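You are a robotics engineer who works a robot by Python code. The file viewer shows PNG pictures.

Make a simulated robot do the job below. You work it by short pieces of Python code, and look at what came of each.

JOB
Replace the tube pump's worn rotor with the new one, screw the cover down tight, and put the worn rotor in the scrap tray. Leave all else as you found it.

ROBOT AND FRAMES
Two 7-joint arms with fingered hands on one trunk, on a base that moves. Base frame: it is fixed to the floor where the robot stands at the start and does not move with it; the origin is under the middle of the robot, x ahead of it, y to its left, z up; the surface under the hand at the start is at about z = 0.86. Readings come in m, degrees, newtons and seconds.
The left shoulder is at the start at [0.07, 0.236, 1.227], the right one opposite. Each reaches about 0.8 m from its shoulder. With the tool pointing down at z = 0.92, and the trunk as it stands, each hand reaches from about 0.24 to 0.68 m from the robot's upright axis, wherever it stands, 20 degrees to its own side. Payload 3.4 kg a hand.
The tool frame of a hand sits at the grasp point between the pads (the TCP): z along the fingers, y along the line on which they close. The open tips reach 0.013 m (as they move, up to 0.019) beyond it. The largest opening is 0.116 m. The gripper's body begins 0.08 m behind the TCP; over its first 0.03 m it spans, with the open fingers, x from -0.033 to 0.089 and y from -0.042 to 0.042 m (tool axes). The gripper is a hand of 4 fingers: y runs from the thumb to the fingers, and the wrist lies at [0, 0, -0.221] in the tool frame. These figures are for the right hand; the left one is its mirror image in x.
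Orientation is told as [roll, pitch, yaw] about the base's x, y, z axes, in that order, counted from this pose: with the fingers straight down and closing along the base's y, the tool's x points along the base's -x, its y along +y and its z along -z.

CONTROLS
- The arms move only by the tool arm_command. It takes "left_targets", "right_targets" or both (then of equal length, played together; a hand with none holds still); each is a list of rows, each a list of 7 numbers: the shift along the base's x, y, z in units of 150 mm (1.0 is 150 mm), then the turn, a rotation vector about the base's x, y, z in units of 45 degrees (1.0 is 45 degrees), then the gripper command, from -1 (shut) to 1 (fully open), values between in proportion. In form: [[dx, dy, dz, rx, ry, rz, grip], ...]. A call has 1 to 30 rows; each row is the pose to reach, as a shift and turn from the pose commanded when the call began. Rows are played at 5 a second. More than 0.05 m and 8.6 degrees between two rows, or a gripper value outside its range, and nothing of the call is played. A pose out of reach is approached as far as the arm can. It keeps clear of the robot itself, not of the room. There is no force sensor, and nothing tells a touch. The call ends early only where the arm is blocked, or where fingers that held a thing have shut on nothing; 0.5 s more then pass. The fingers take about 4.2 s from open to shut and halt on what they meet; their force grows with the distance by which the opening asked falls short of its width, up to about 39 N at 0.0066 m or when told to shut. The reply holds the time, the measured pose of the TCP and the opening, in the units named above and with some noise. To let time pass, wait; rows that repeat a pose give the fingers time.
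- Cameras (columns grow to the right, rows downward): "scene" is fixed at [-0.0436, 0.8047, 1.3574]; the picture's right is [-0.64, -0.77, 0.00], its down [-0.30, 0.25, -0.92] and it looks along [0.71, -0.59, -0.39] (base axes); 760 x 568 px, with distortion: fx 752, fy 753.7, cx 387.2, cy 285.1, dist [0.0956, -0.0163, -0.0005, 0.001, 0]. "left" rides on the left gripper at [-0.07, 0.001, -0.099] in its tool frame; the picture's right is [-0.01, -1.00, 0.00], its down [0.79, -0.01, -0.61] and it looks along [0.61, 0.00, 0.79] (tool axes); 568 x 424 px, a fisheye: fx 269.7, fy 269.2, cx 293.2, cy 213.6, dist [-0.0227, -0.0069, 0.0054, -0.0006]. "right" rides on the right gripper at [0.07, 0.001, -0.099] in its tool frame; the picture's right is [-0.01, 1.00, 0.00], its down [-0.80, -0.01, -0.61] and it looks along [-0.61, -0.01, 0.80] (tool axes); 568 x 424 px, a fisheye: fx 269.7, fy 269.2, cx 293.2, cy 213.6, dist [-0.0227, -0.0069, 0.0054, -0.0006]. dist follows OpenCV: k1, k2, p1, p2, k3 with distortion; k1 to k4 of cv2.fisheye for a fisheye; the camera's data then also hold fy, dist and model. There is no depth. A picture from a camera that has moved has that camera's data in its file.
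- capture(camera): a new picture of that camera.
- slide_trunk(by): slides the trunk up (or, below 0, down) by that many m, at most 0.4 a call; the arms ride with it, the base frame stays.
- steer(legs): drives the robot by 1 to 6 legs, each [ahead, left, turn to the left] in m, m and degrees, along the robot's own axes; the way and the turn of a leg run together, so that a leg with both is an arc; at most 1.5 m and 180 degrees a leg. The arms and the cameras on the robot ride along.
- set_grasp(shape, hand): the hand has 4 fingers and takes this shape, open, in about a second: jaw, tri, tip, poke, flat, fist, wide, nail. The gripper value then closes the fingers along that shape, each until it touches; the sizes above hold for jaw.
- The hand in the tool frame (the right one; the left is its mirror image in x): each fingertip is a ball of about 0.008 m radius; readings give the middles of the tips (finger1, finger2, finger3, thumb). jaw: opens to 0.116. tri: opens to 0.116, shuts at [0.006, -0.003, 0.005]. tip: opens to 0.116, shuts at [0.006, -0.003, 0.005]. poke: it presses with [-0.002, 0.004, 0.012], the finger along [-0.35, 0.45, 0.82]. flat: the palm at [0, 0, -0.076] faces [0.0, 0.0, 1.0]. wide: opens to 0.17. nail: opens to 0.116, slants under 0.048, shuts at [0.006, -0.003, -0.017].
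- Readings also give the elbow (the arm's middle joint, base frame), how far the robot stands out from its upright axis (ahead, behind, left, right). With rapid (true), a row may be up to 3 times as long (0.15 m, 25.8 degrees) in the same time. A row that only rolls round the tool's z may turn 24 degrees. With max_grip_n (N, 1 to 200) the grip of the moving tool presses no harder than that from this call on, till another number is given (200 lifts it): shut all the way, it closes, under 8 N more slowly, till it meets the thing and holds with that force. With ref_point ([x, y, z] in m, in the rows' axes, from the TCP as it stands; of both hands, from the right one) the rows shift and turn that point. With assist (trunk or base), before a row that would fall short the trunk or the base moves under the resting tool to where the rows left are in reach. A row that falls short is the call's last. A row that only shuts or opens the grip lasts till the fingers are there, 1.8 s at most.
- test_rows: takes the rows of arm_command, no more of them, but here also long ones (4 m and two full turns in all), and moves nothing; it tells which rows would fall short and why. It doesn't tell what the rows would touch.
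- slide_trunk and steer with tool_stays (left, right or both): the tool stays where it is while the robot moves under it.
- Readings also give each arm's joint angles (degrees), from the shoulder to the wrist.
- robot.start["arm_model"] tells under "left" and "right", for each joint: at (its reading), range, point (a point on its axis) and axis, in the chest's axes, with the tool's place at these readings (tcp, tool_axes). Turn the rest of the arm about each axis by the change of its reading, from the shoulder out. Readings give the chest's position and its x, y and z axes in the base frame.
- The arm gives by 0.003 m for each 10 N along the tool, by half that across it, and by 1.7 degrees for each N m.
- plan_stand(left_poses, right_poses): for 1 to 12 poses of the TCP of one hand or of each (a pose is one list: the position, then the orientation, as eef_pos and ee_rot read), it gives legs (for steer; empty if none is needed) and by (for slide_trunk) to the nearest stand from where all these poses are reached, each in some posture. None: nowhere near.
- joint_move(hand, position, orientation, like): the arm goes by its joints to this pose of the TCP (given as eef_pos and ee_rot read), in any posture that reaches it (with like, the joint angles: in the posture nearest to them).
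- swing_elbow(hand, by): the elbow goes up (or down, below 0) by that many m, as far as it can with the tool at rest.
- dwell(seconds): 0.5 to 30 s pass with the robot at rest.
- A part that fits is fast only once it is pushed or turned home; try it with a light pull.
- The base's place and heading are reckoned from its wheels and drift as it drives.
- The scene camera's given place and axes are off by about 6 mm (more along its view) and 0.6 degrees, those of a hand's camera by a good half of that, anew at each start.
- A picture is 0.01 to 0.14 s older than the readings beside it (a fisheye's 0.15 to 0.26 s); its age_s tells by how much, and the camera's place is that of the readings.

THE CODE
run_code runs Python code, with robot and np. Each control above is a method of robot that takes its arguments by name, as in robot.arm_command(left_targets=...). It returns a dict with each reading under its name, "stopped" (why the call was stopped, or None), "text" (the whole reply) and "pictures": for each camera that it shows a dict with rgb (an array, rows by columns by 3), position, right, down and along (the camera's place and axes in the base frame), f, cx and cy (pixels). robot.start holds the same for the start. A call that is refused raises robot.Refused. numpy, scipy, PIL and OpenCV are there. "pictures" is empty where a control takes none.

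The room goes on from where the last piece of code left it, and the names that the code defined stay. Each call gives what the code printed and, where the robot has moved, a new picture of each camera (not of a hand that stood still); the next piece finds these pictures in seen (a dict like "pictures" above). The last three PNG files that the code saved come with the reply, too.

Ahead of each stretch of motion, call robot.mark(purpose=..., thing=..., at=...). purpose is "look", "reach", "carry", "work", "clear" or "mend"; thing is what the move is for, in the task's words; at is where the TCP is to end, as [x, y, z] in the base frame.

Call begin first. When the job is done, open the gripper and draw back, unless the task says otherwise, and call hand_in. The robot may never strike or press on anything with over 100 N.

Request:
begin()

```text
The code runs in /workdir/runs/start0.
time_s: 0.0
left_eef_pos: [0.344, 0.4531, 1.1258]
left_ee_rot: [-0.1, 0.0, 0.1]
left_gripper_width: 0.1159
left_shape: jaw
left_fingertips: [[-0.0188, 0.0658, 0.0049], [0.0189, 0.0665, 0.0052], [0.0194, -0.0661, 0.0054], [-0.0186, -0.0652, 0.0049]]
left_joint angles: [20.0, 128.2, -21.3, 112.9, -55.7, 79.5, -84.2]
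left_elbow: [0.04, 0.454, 1.3872]
right_eef_pos: [0.4651, 0.0946, 1.1306]
right_ee_rot: [0.1, -0.1, 0.0]
right_gripper_width: 0.1158
right_shape: jaw
right_fingertips: [[0.0195, 0.0654, 0.0048], [-0.0185, 0.067, 0.005], [-0.0193, -0.0664, 0.0053], [0.0185, -0.0662, 0.0049]]
right_joint angles: [99.4, -7.5, -77.5, 60.6, -87.3, 104.2, 159.5]
right_elbow: [0.3316, -0.1696, 1.2769]
trunk travel left (down, up): [-0.733, 0.207]
robot x, y, heading: [-0.0026, -0.004, 0.1]
stands out: [0.511, 0.263, 0.532, 0.293]
chest position: [0.0028, 0.0032, 1.2258]
chest axes: [[1.0, 0.0, -0.0022], [0.0, 1.0, -0.0019], [0.0022, 0.0019, 1.0]]
at 0 s; pictures: scene, right, left
```

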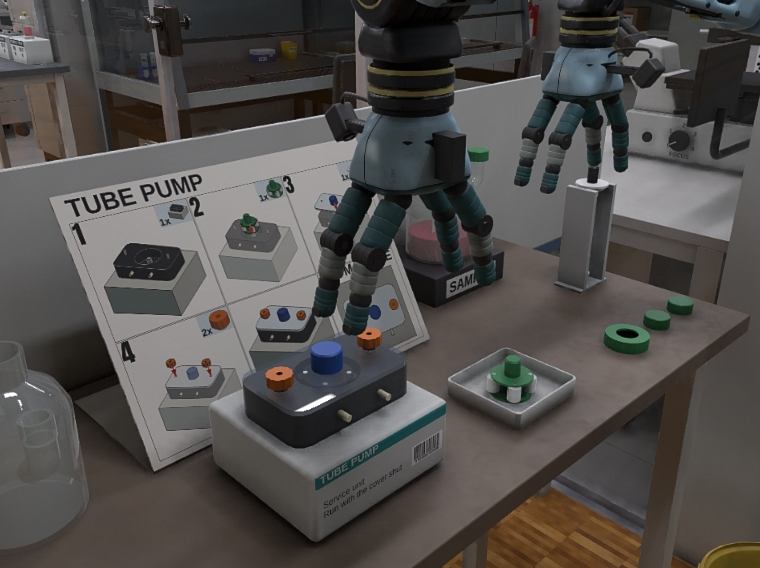

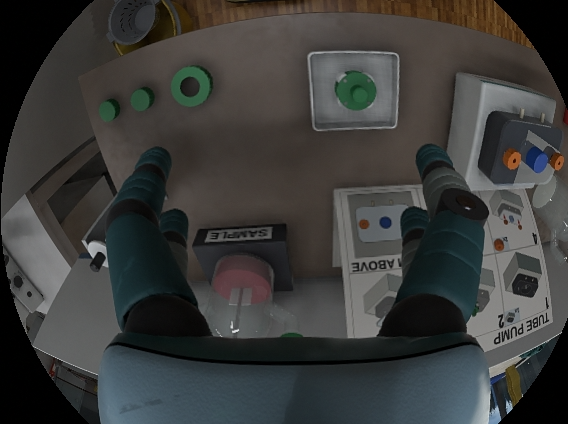

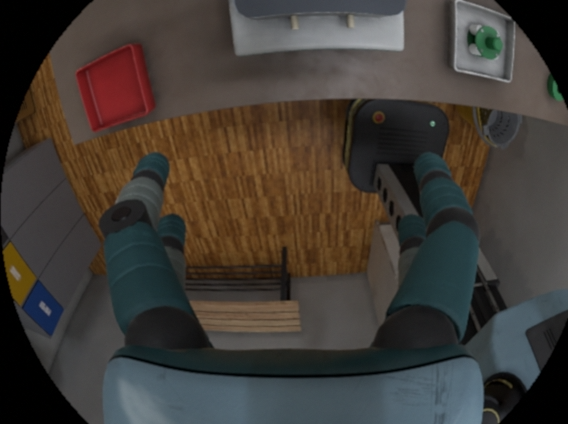

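```python
import cv2, os
from PIL import Image
print(os.getcwd())
print(robot.start.keys())
P=robot.start['pictures']
for k,v in P.items():
    print(k,{a:(b if a!='rgb' else b.shape) for a,b in v.items()})
print(robot.start['arm_model'])
def crop(p,x0,y0,x1,y1,s,name):
    im=p['rgb'][y0:y1,x0:x1]
    im=cv2.resize(im,None,fx=s,fy=s,interpolation=cv2.INTER_CUBIC)
    Image.fromarray(im).save(name)
crop(P['scene'],40,130,440,480,3,'a.png')
crop(P['scene'],200,300,600,550,3,'b.png')
crop(P['right'],290,30,568,350,4,'c.png')
```

```text
/workdir/runs/start0
dict_keys(['stopped', 'text', 'time_s', 'left_eef_pos', 'left_ee_rot', 'left_gripper_width', 'left_shape', 'left_fingertips', 'left_joint angles', 'left_elbow', 'right_eef_pos', 'right_ee_rot', 'right_gripper_width', 'right_shape', 'right_fingertips', 'right_joint angles', 'right_elbow', 'trunk travel left (down, up)', 'robot x, y, heading', 'stands out', 'chest position', 'chest axes', 'pictures', 'arm_model'])
scene {'position': array([-0.0436,  0.8047,  1.3574]), 'right': array([-0.6392, -0.7691,  0.    ]), 'down': array([-0.3029,  0.2518, -0.9192]), 'along': array([ 0.7069, -0.5875, -0.3939]), 'f': 752.0, 'cx': 387.2, 'cy': 285.1, 'fy': 753.7, 'dist': array([ 0.0956, -0.0163, -0.0005,  0.001 ,  0.    ]), 'model': 'radial', 'age_s': 0.124, 'rgb': (568, 760, 3)}
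right {'position': array([0.3951, 0.0961, 1.2303]), 'right': array([ 8.9e-03,  1.0e+00, -6.0e-04]), 'down': array([ 0.7949, -0.0068,  0.6068]), 'along': array([ 0.6067, -0.0058, -0.7949]), 'f': 269.7, 'cx': 293.2, 'cy': 213.6, 'fy': 269.2, 'dist': array([-0.0227, -0.0069,  0.0054, -0.0006]), 'model': 'fisheye', 'age_s': 0.235, 'rgb': (424, 568, 3)}
left {'position': array([0.4143, 0.4535, 1.2239]), 'right': array([ 0.011 , -0.9999,  0.0017]), 'down': array([-0.7943, -0.0077,  0.6075]), 'along': array([-0.6074, -0.008 , -0.7944]), 'f': 269.7, 'cx': 293.2, 'cy': 213.6, 'fy': 269.2, 'dist': array([-0.0227, -0.0069,  0.0054, -0.0006]), 'model': 'fisheye', 'age_s': 0.226, 'rgb': (424, 568, 3)}
{'left': {'at': [19.96, 128.2, -21.34, 112.9, -55.72, 79.51, -84.19], 'range': [[-66.0, 170.0], [-23.0, 147.0], [-147.0, 147.0], [2.0, 144.0], [-164.0, 164.0], [-115.0, 115.0], [-172.0, 172.0]], 'point': [[0.0673, 0.1668, 0.0006], [0.0673, 0.2337, 0.0007], [0.0498, 0.2981, 0.0485], [0.0371, 0.4548, 0.1614], [0.1374, 0.4685, 0.16], [0.3394, 0.4483, 0.1231], [0.3396, 0.4484, 0.0681]], 'axis': [[0.0, -1.0, -0.0019], [0.9392, -0.0007, 0.3435], [0.2124, -0.7847, -0.5823], [-0.0903, 0.5776, -0.8113], [-0.979, 0.0981, 0.1788], [0.1002, 0.995, 0.003], [-0.0036, -0.0027, 1.0]], 'slides': [False, False, False, False, False, False, False], 'tcp': [0.3402, 0.4489, -0.0983], 'tool_axes': [[-1.0, -0.001, -0.0036], [-0.001, 1.0, 0.0026], [0.0036, 0.0027, -1.0]]}, 'right': {'at': [99.43, -7.49, -77.54, 60.64, -87.26, 104.2, 159.5], 'range': [[-66.0, 170.0], [-23.0, 147.0], [-147.0, 147.0], [2.0, 144.0], [-164.0, 164.0], [-115.0, 115.0], [-172.0, 172.0]], 'point': [[0.0673, -0.1715, -0.0001], [0.0673, -0.2384, -0.0002], [0.1475, -0.2278, 0.0133], [0.33, -0.1751, 0.0504], [0.3896, -0.0974, 0.076], [0.4596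, 0.0899, 0.1275], [0.4598, 0.09, 0.0725]], 'axis': [[0.0, -1.0, -0.0019], [0.166, 0.0019, -0.9861], [0.9777, 0.13, 0.1648], [-0.1344, -0.2157, 0.9672], [0.3388, 0.9072, 0.2494], [-0.9366, 0.3505, -0.0026], [0.0039, 0.0031, -1.0]], 'slides': [False, False, False, False, False, False, False], 'tcp': [0.4604, 0.0905, -0.0939], 'tool_axes': [[-1.0, 0.0002, -0.0039], [0.0002, 1.0, 0.0031], [0.0039, 0.0031, -1.0]]}}
at 0 s; pictures: a.png, b.png, c.png
```

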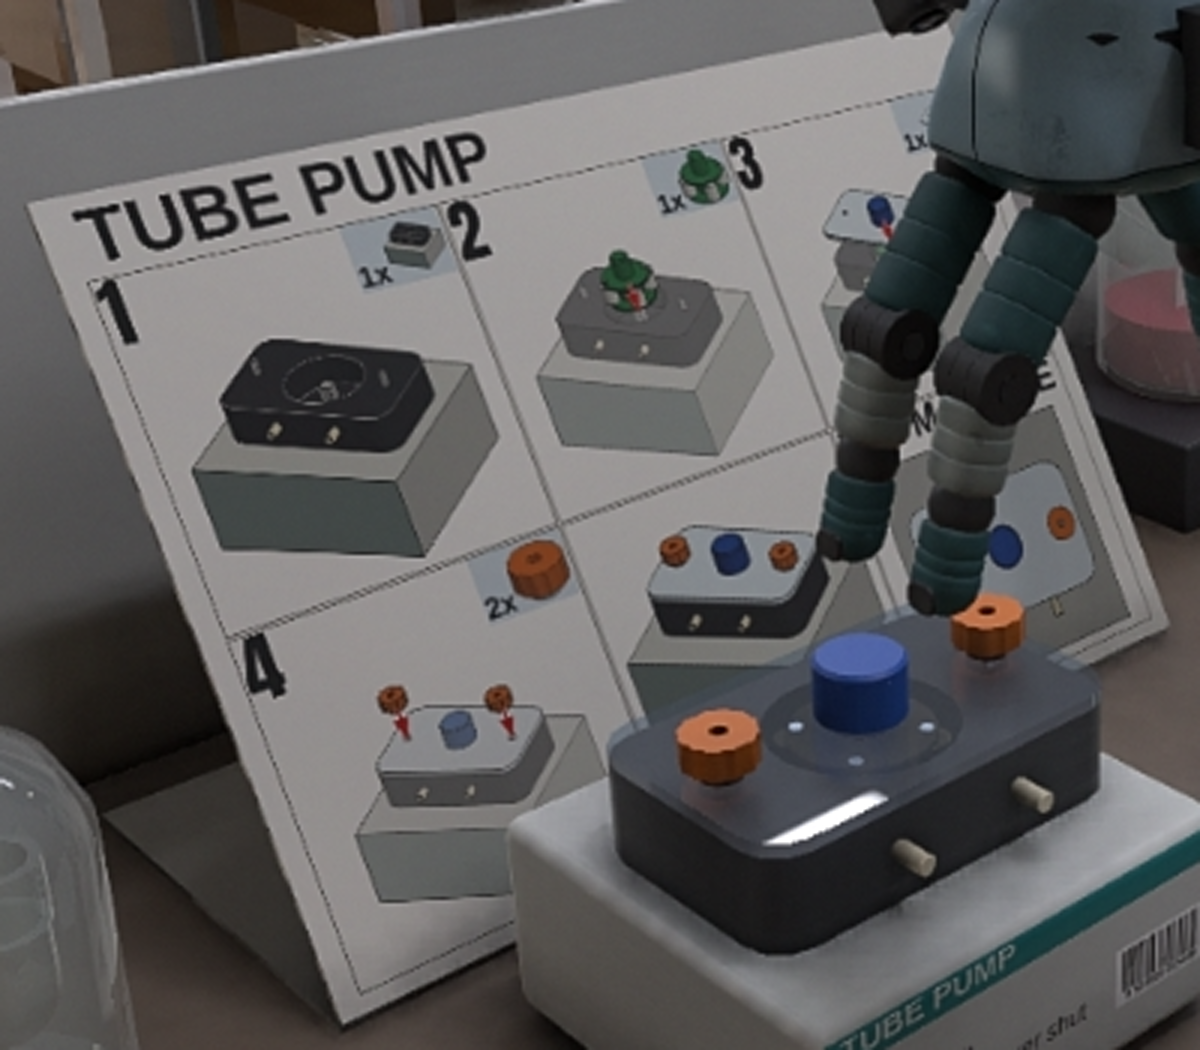

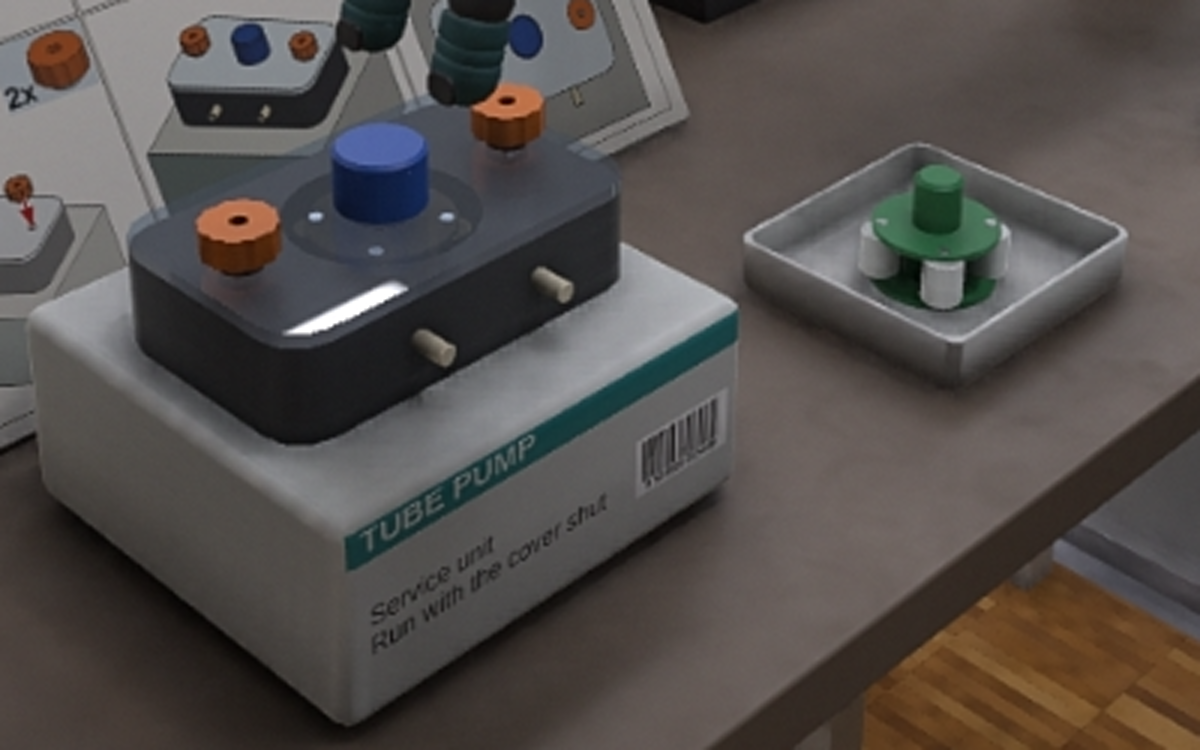

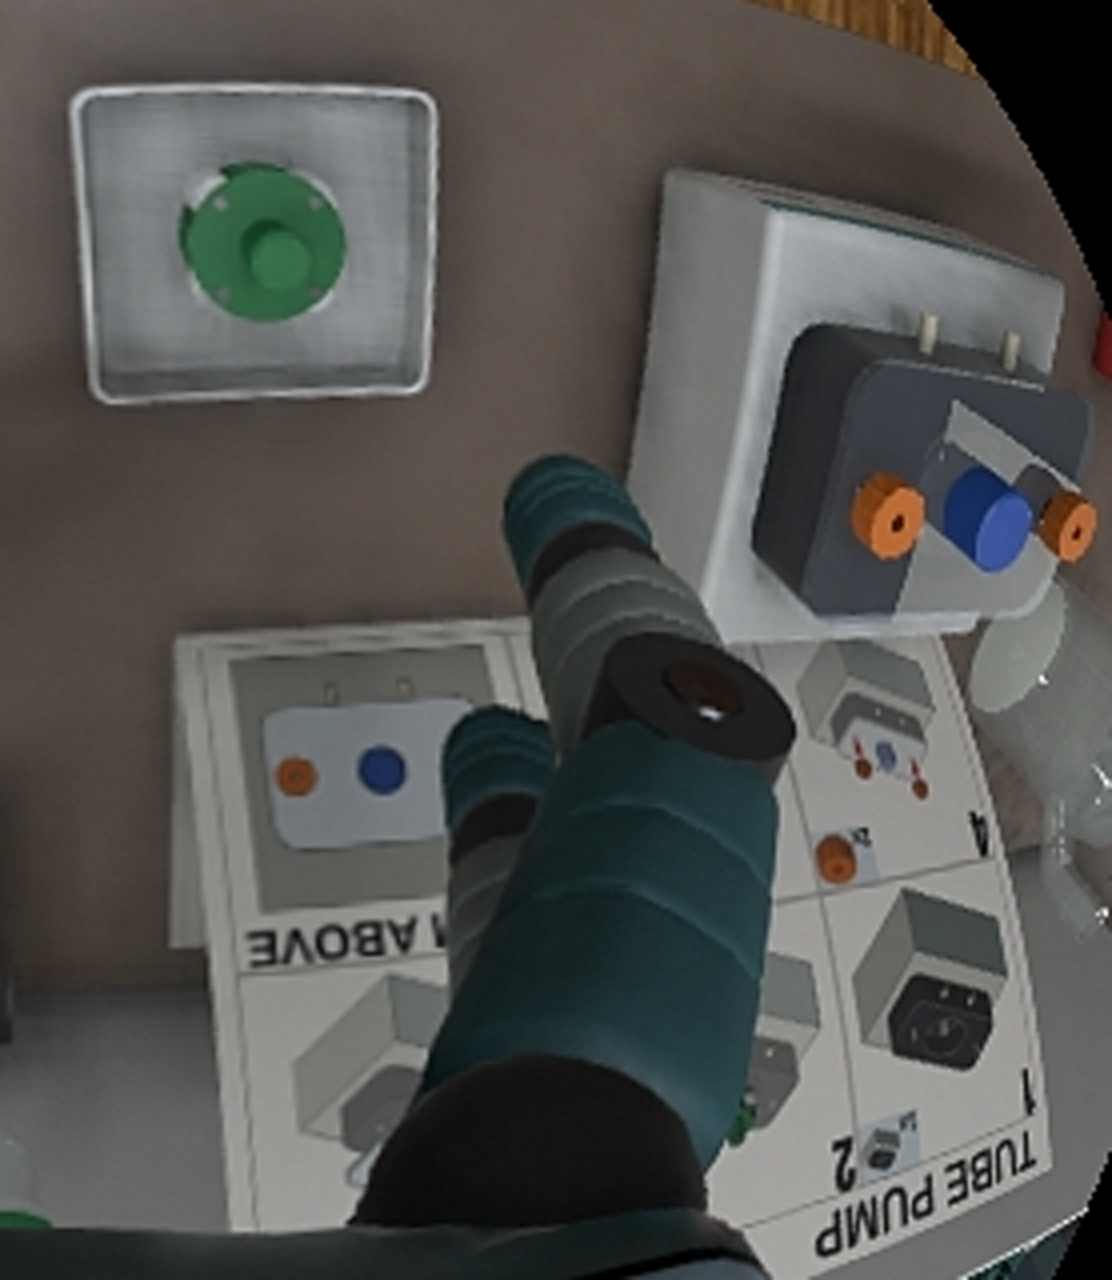

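```python
from scipy.spatial.transform import Rotation as Rot
def K(p): return np.array([[p['f'],0,p['cx']],[0,p['fy'],p['cy']],[0,0,1.]])
def Rm(p):
    R=np.array([p['right'],p['down'],p['along']],float)
    u,s,vt=np.linalg.svd(R); return u@vt
def ray(p,uv):
    pt=np.array([[uv]],float)
    if p['model']=='fisheye':
        x=(uv[0]-p['cx'])/p['f']; y=(uv[1]-p['cy'])/p['fy']; td=np.hypot(x,y); t=td; k=p['dist']
        for _ in range(30):
            t=td/(1+k[0]*t**2+k[1]*t**4+k[2]*t**6+k[3]*t**8)
        d=np.array([x/td*np.sin(t),y/td*np.sin(t),np.cos(t)])
    else:
        n=cv2.undistortPoints(pt,K(p),np.array(p['dist']))[0,0]; d=np.array([n[0],n[1],1.])
    d=Rm(p).T@d
    return np.array(p['position'],float),d/np.linalg.norm(d)
def proj(p,X):
    X=np.atleast_2d(np.array(X,float)); c=(X-p['position'])@Rm(p).T
    if p['model']=='fisheye':
        r=np.hypot(c[:,0],c[:,1]); t=np.arctan2(r,c[:,2]); k=p['dist']
        td=t*(1+k[0]*t**2+k[1]*t**4+k[2]*t**6+k[3]*t**8)
        o=np.stack([p['cx']+p['f']*td*c[:,0]/r,p['cy']+p['fy']*td*c[:,1]/r],1)
    else:
        o=cv2.projectPoints(c,np.zeros(3),np.zeros(3),K(p),np.array(p['dist']))[0][:,0]
    return o if len(o)>1 else o[0]
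def onz(p,uv,z):
    o,d=ray(p,uv); return o+d*(z-o[2])/d[2]
def tri(obs):
    A=np.zeros((3,3));b=np.zeros(3);rs=[ray(p,uv) for p,uv in obs]
    for o,d in rs:
        M=np.eye(3)-np.outer(d,d);A+=M;b+=M@o
    X=np.linalg.solve(A,b)
    return X,[round(float(np.linalg.norm(np.cross(X-o,d))),4) for o,d in rs]
np.set_printoptions(precision=4,suppress=True)
S,Rr,L=P['scene'],P['right'],P['left']
def cs(x,y,x0,y0,s): return (x0+(x+.5)/s-.5,y0+(y+.5)/s-.5)
sb=lambda x,y:cs(x,y,200,300,3)
rc=lambda x,y:cs(x,y,290,30,4)
print('nutL',tri([(S,sb(239,220)),(Rr,rc(1076,532))]))
print('nutR',tri([(S,sb(507,101)),(Rr,rc(898,523))]))
print('knob',tri([(S,sb(380,146)),(Rr,rc(1003,528))]))
print('rotor top',tri([(S,sb(938,179)),(Rr,rc(279,260))]))
print('barb1',tri([(S,sb(448,354)),(Rr,rc(1011,335))]))
print('barb2',tri([(S,sb(565,292)),(Rr,rc(929,315))]))
crop(L,220,0,568,130,4,'a.png')
crop(L,50,20,200,150,5,'b.png')
crop(S,95,235,215,320,9,'c.png')
```

```text
nutL (array([0.4886, 0.4873, 0.9998]), [0.0073, 0.0073])
nutR (array([0.4981, 0.3727, 1.0005]), [0.0075, 0.0075])
knob (array([0.4925, 0.4298, 1.0039]), [0.0083, 0.0083])
rotor top (array([0.4657, 0.1774, 0.9178]), [0.008, 0.008])
barb1 (array([0.4313, 0.4491, 0.9649]), [0.0072, 0.0072])
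barb2 (array([0.4352, 0.3981, 0.9651]), [0.0076, 0.0076])
at 0 s; pictures: a.png, b.png, c.png
```

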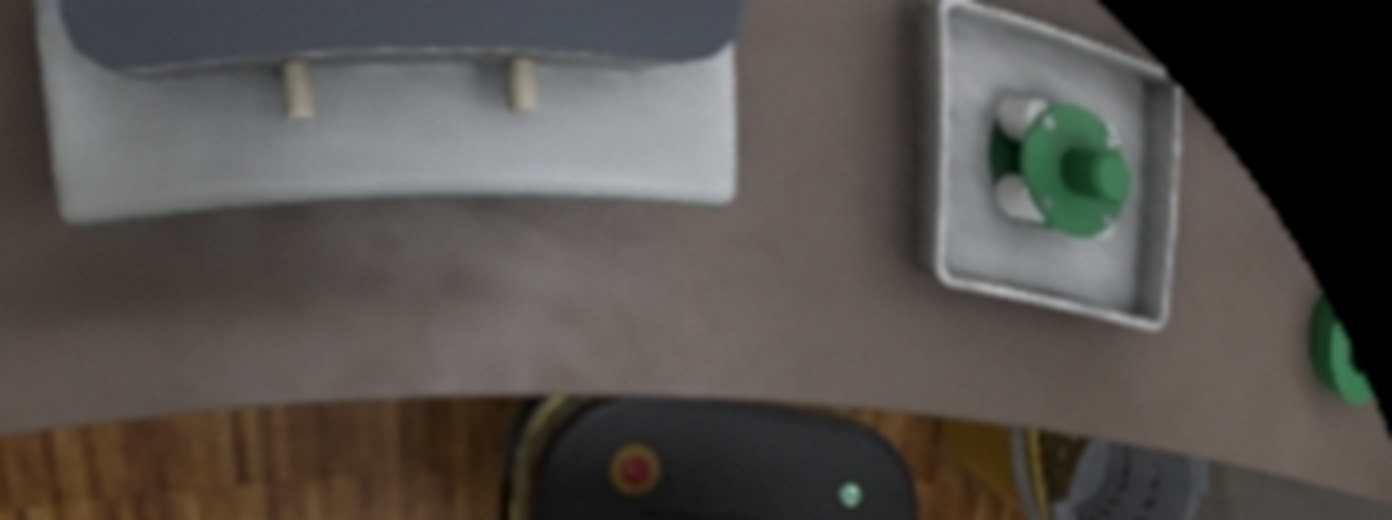

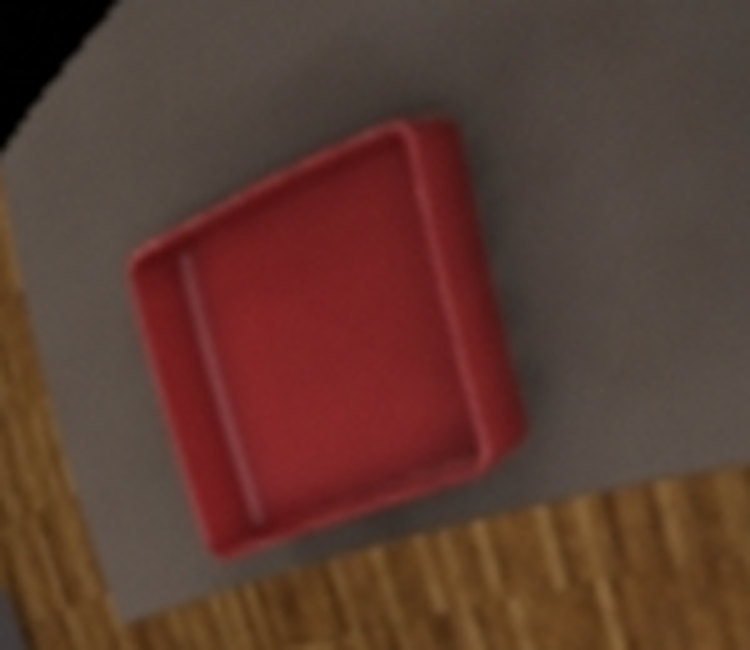

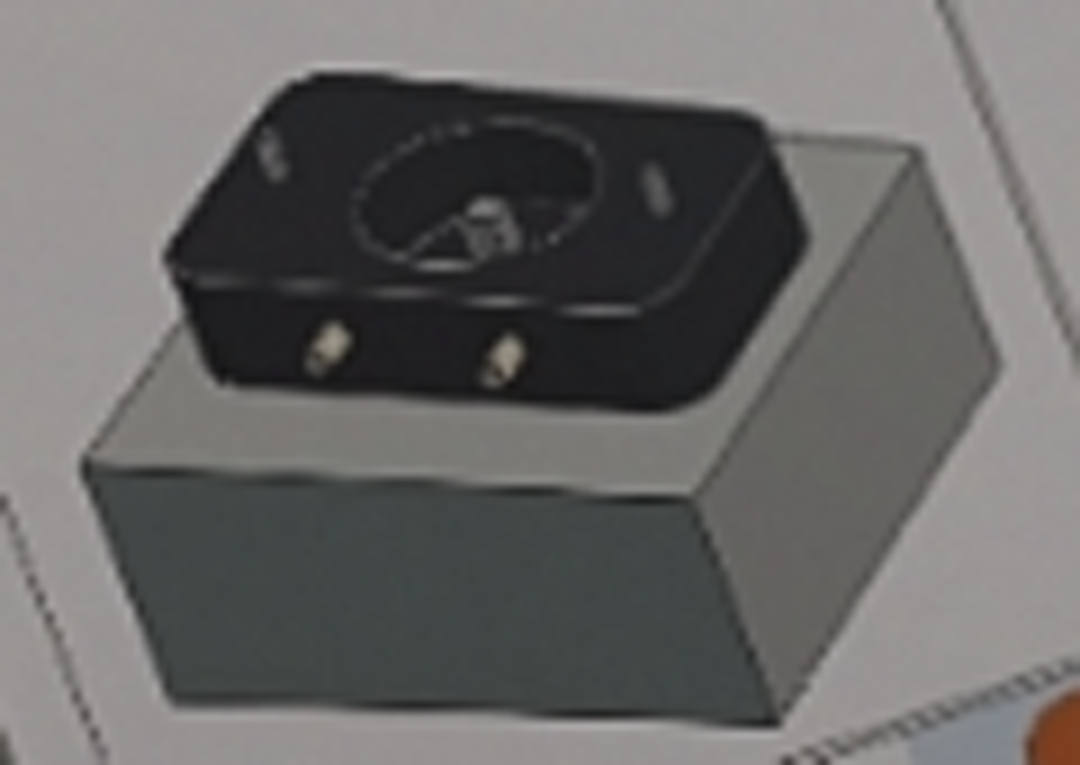

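```python
def cap(cam,n=6):
    ims=[];pos=[];Rs=[];rs=[]
    for i in range(n):
        r=robot.capture(camera=cam);p=r['pictures'][cam];ims.append(p['rgb'].astype(float));pos.append(p['position']);Rs.append([p['right'],p['down'],p['along']]);rs.append(r)
    q=dict(p);q['rgb']=np.mean(ims,0).round().astype(np.uint8);q['position']=np.mean(pos,0)
    q['right'],q['down'],q['along']=np.mean(Rs,0)
    q['rs']=[{k:v for k,v in r.items() if k!='pictures'} for r in rs]
    return q
S0=cap('scene');R0=cap('right');L0=cap('left')
print(S0['rs'][0]['text'])
for q in (R0,L0): print(q['position'],q['along'])
for r in L0['rs']: print(r.get('left_eef_pos'),r.get('left_ee_rot'),r.get('robot x, y, heading'),r.get('time_s'))
def gcrop(p,x0,y0,x1,y1,s,name,pts=None,gain=1.0,step=10,grid=True):
    im=p['rgb'][y0:y1,x0:x1]
    im=cv2.resize(im,None,fx=s,fy=s,interpolation=cv2.INTER_CUBIC)
    im=(255*np.clip(im/255.*gain,0,1)**(0.8 if gain!=1 else 1)).astype(np.uint8).copy()
    if grid:
        for x in range((x0//step+1)*step,x1,step):
            X=int((x-x0+.5)*s);cv2.line(im,(X,0),(X,8),(255,255,0),1);cv2.putText(im,str(x),(X-12,20),0,.4,(255,255,0),1)
        for y in range((y0//step+1)*step,y1,step):
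            Y=int((y-y0+.5)*s);cv2.line(im,(0,Y),(8,Y),(255,255,0),1);cv2.putText(im,str(y),(10,Y+4),0,.4,(255,255,0),1)
    if pts is not None:
        for u in np.atleast_2d(pts):
            cv2.circle(im,(int((u[0]-x0+.5)*s),int((u[1]-y0+.5)*s)),1,(255,0,255),-1)
    Image.fromarray(im).save(name)
R00=np.diag([-1.,1,-1])
def toolR(rpy): return Rot.from_euler('xyz',rpy,degrees=True).as_matrix()@R00
def tips(r,h='left'):
    return np.array(r[h+'_eef_pos'])+np.array(r[h+'_fingertips'])@toolR(r[h+'_ee_rot']).T
def sph(p,c,rad=0.008,n=30):
    d=c-p['position'];d/=np.linalg.norm(d);a=np.cross(d,[0,0,1.]);a/=np.linalg.norm(a);b=np.cross(d,a)
    t=np.linspace(0,2*np.pi,n,endpoint=False)
    return proj(p,c+rad*(np.outer(np.cos(t),a)+np.outer(np.sin(t),b)))
tl=tips(robot.start);tr=tips(robot.start,'right')
gcrop(S0,300,230,510,350,6,'a.png',np.vstack([sph(S0,c) for c in tl]),gain=1.5)
gcrop(S0,500,130,650,210,8,'b.png',np.vstack([sph(S0,c) for c in tr]),gain=1.5)
gcrop(L0,100,130,480,280,3,'c.png',np.vstack([sph(L0,c) for c in tl]),gain=1.5,step=20)
```

```text
taken
[0.3951 0.0961 1.2303] [ 0.6067 -0.0058 -0.7949]
[0.4143 0.4535 1.2239] [-0.6074 -0.008  -0.7944]
None None None None
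None None None None
None None None None
None None None None
None None None None
None None None None
at 0 s; pictures: a.png, b.png, c.png
```

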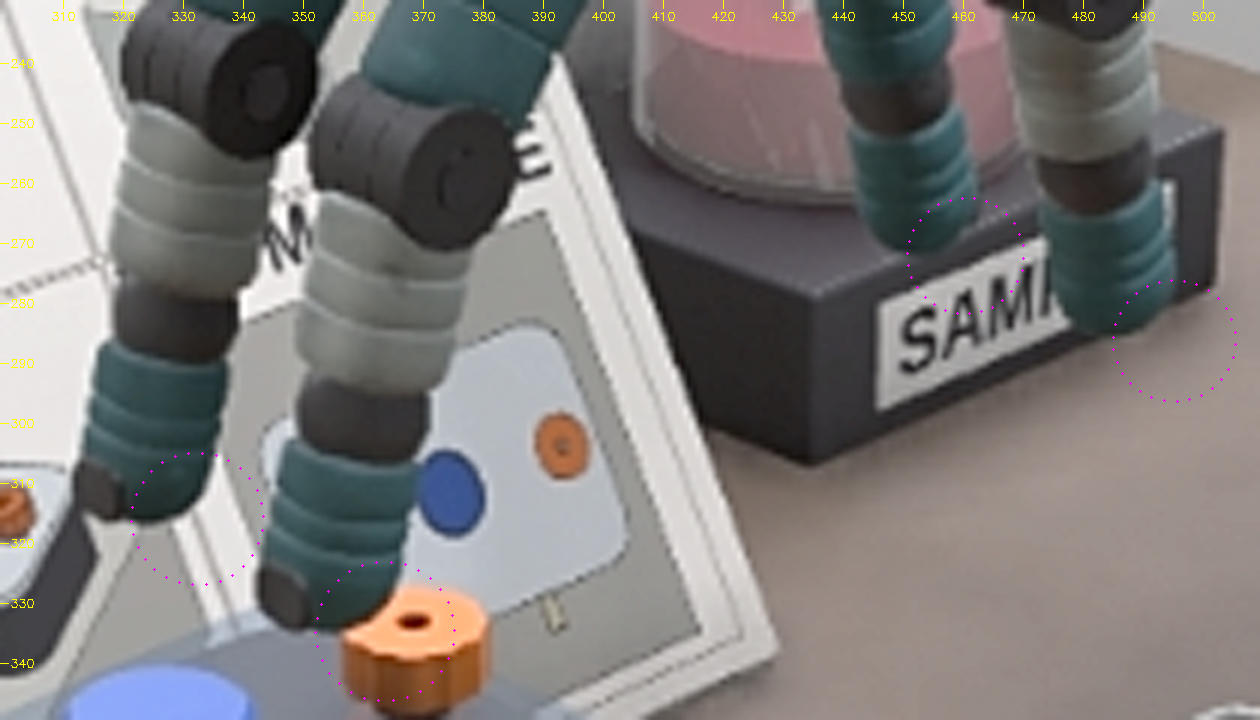

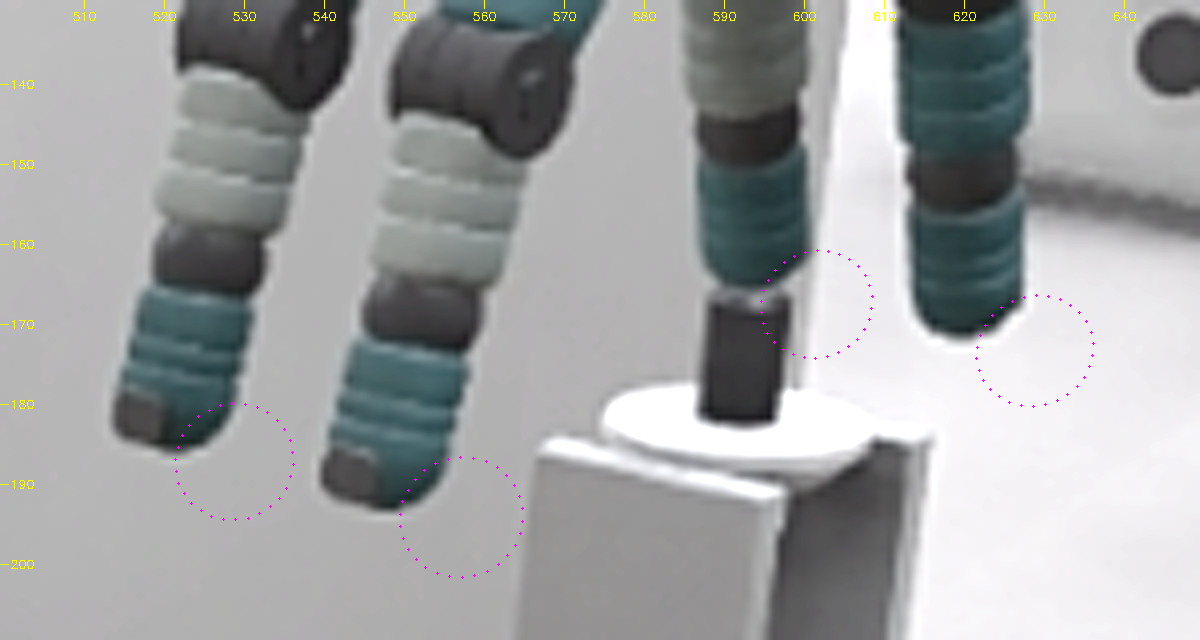

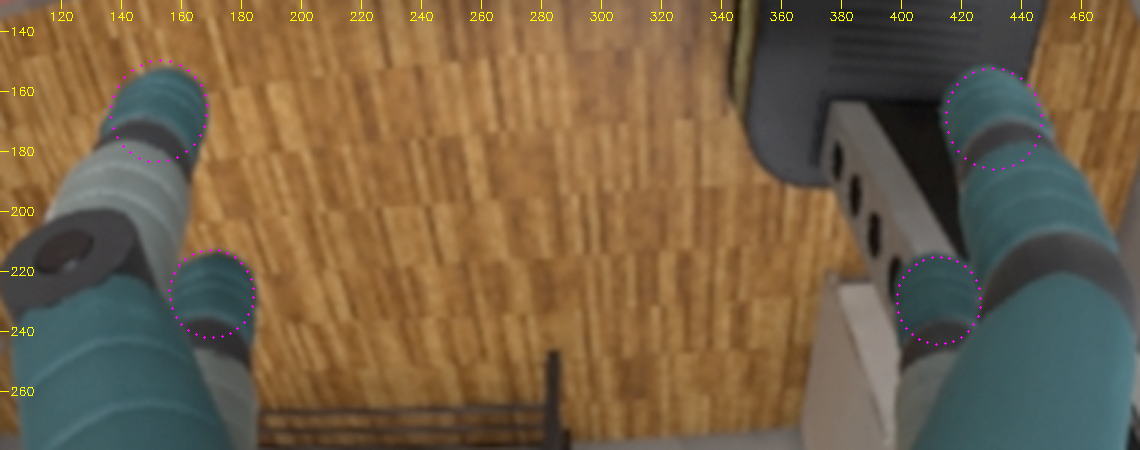

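```python
gcrop(S0,235,320,420,455,7,'a.png',gain=1.5)
gcrop(S0,440,285,700,430,5,'b.png',gain=1.3)
gcrop(R0,440,65,568,200,8,'c.png',gain=1.5)
```

```text
at 0 s; pictures: a.png, b.png, c.png
```

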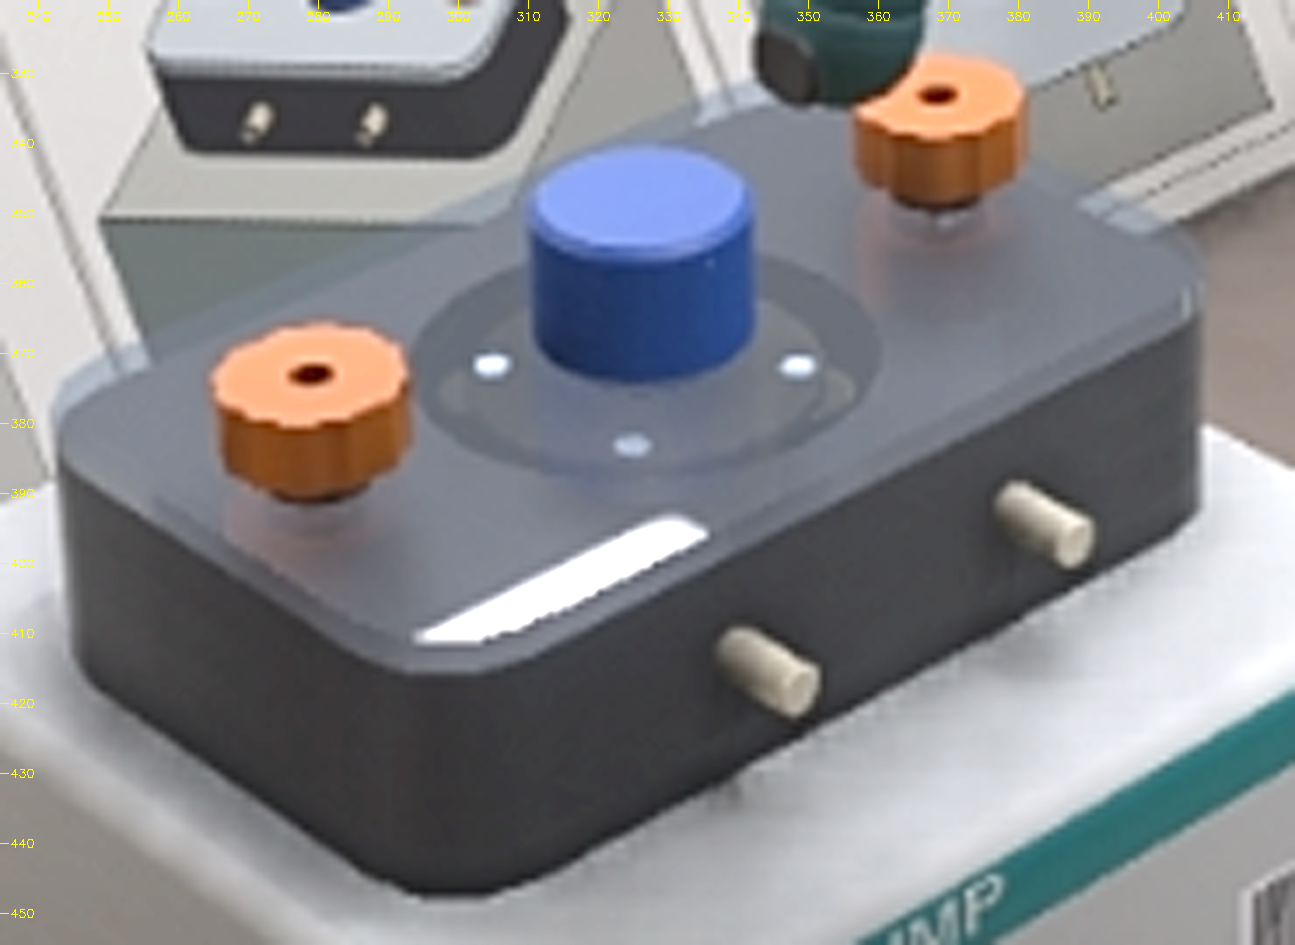

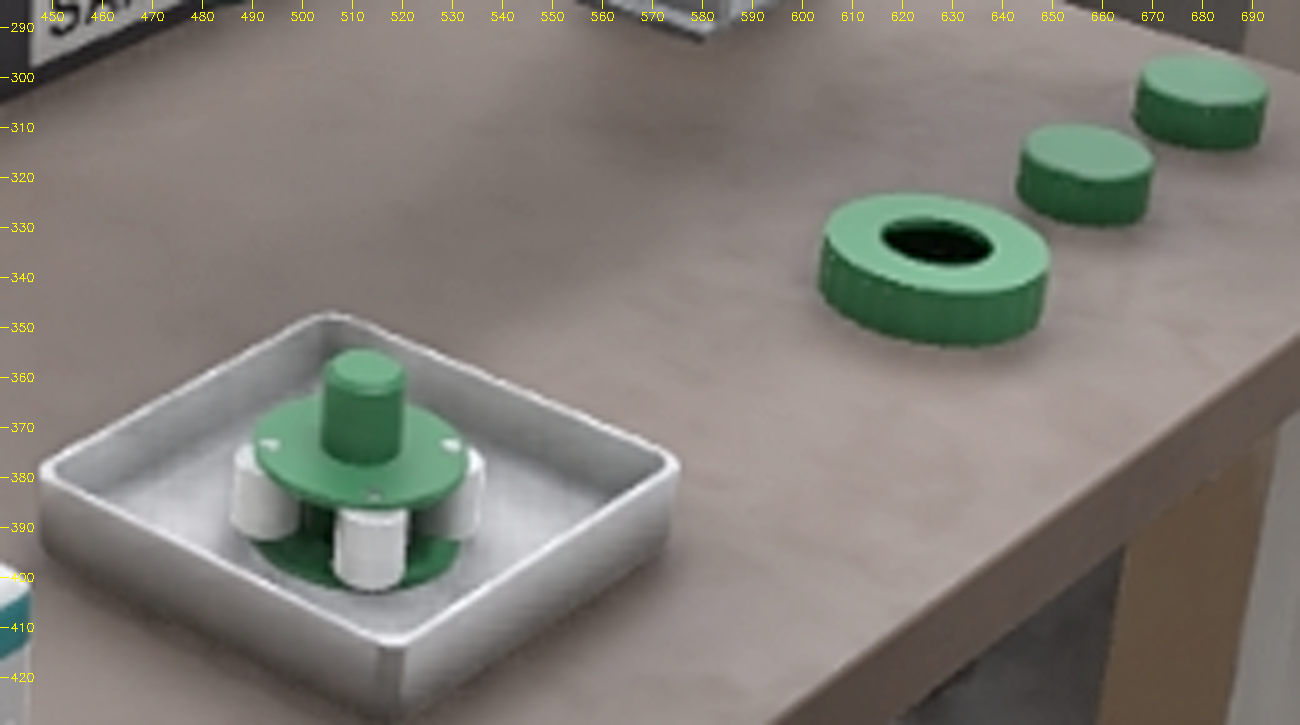

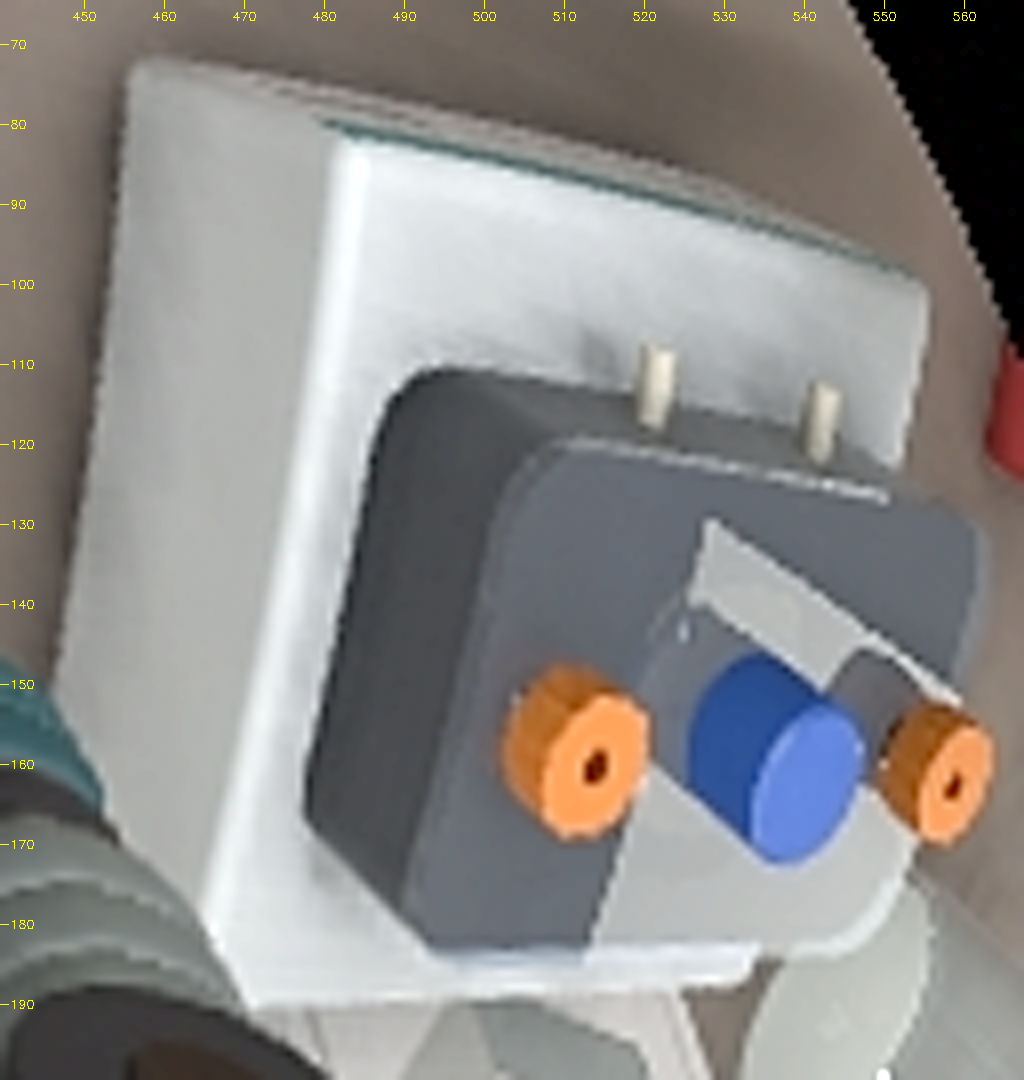

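```python
gcrop(R0,295,40,415,140,9,'a.png',gain=1.3)
gcrop(L0,435,0,535,95,9,'b.png',gain=1.3)
gcrop(L0,220,0,420,70,7,'c.png',gain=1.3)
```

```text
at 0 s; pictures: a.png, b.png, c.png
```

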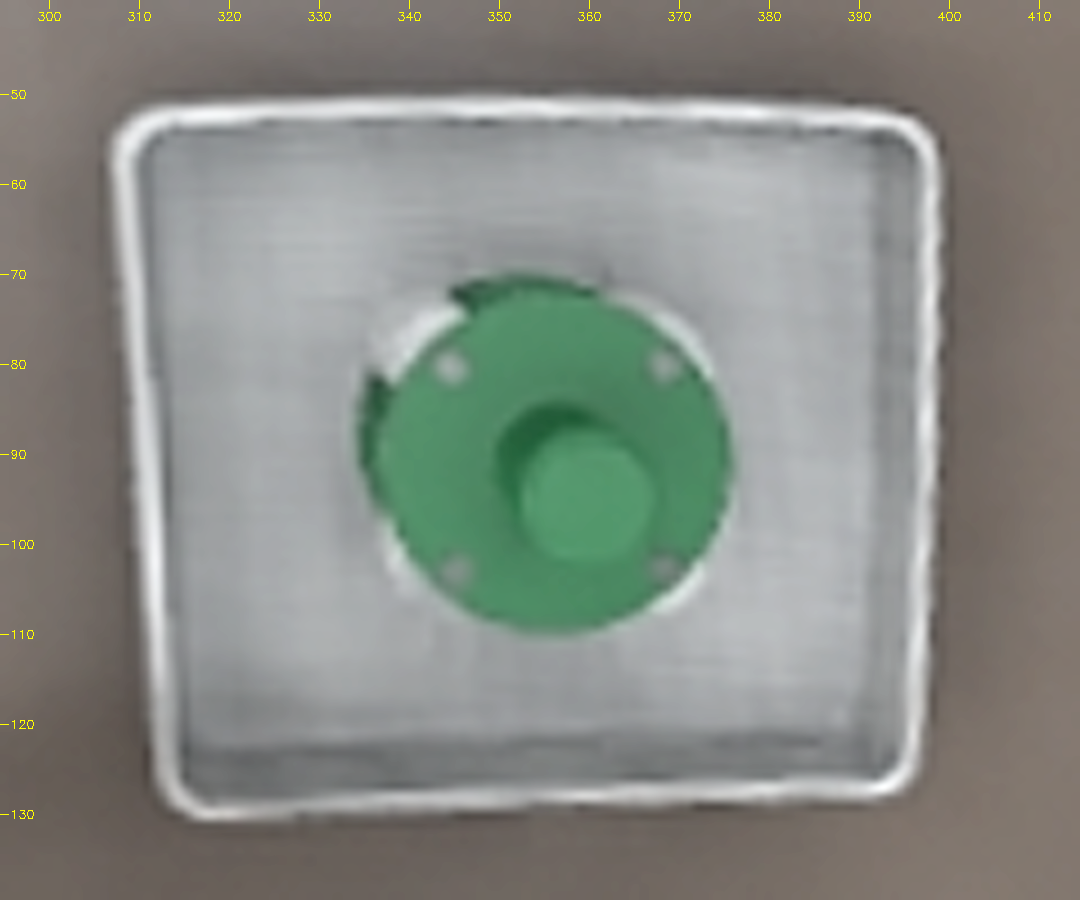

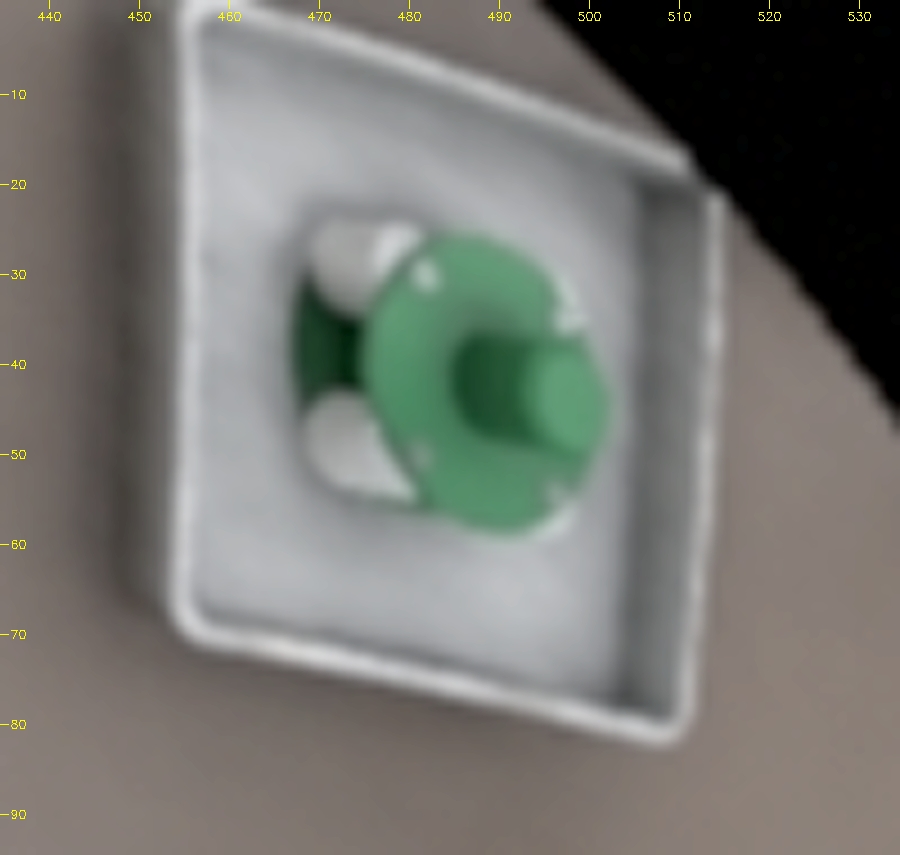

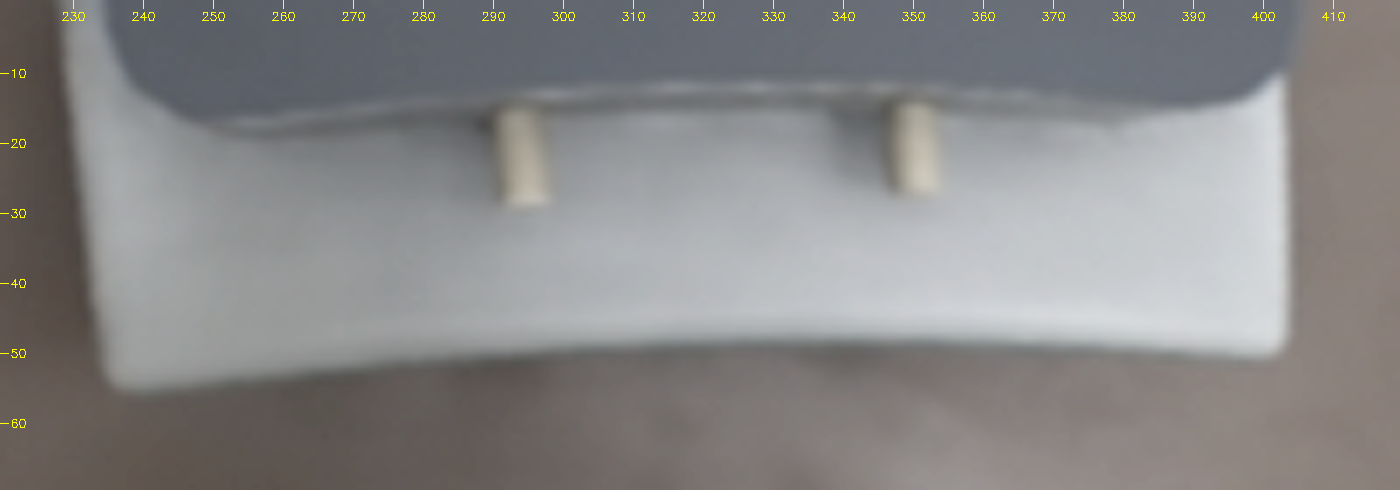

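```python
from scipy.optimize import least_squares
S0['cam']='scene';R0['cam']='right';L0['cam']='left'
OBS=[];KNOWN=[]
def add(p,x0,y0,s,d,sig=0.5):
    for k,(x,y) in d.items(): OBS.append((k,p,np.array(cs(x,y,x0,y0,s)),sig))
add(S0,235,320,7,dict(nutL=(311,373),nutR=(938,94),knob=(641,197),barb1=(801,693),barb2=(1076,544)))
add(S0,440,285,5,dict(rtop=(364,368),p_fl=(269,444),p_nl=(374,494),p_nr=(451,445),ring=(937,241),cap1=(1086,152),cap2=(1203,79),t_fl=(47,470),t_nl=(392,641),t_nr=(675,463),t_fr=(331,316)))
add(R0,440,65,8,dict(nutL=(953,786),nutR=(596,766),knob=(806,783),barb1=(826,385),barb2=(660,346)))
add(R0,295,40,9,dict(rtop=(587,495),p_nr=(451,367),p_nl=(664,365),p_fr=(456,571),p_fl=(664,568),t_nr=(134,128),t_nl=(921,132),t_fr=(177,802),t_fl=(903,780)))
add(L0,435,0,9,dict(rtop=(567,400),p_fl=(427,275),p_fr=(569,316),p_nl=(420,456),p_nr=(558,493),t_nl=(188,627),t_nr=(677,729),t_fl=(195,8)))
add(L0,220,0,7,dict(barb1=(526,204),barb2=(918,193)))
def ntips(r,h):
    m=-1 if h=='left' else 1
    T=np.array([[m*.019,.066,.005],[-m*.019,.066,.005],[-m*.019,-.066,.005],[m*.019,-.066,.005]])
    return np.array(r[h+'_eef_pos'])+T@toolR(r[h+'_ee_rot']).T
for X,uv in zip(ntips(robot.start,'left'),[(324,305.5),(355,323.3),(485.7,275.3),(452.5,262.1)]): KNOWN.append((X,S0,np.array(uv),1.2))
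for X,uv in zip(ntips(robot.start,'right'),[(547.8,185.8),(521.3,178.8),(593.7,158.8),(620.3,164.9)]): KNOWN.append((X,S0,np.array(uv),1.0))
for X,p,uv,s in KNOWN: print(proj(p,X)-uv)
CAL={c:np.zeros(6) for c in ('scene','left','right')}
def corr(p,c=None):
    c=CAL[p['cam']] if c is None else c
    R=Rm(p);q=dict(p);q['position']=p['position']+R.T@c[:3]
    q['right'],q['down'],q['along']=Rot.from_rotvec(c[3:]).as_matrix()@R
    return q
gcrop(R0,90,55,225,130,9,'a.png',gain=1.3)
gcrop(R0,120,130,470,250,4,'b.png',np.vstack([sph(R0,c) for c in ntips(robot.start,'right')]),gain=1.8,step=20)
gcrop(L0,120,130,470,250,4,'c.png',np.vstack([sph(L0,c) for c in ntips(robot.start,'left')]),gain=1.8,step=20)
```

```text
[ 8.0696 10.6054]
[ 9.3477 11.0136]
[ 9.0941 10.4563]
[8.2928 9.7761]
[8.6352 8.5859]
[7.7479 8.1788]
[7.8832 8.6622]
[8.8196 8.6878]
at 0 s; pictures: a.png, b.png, c.png
```

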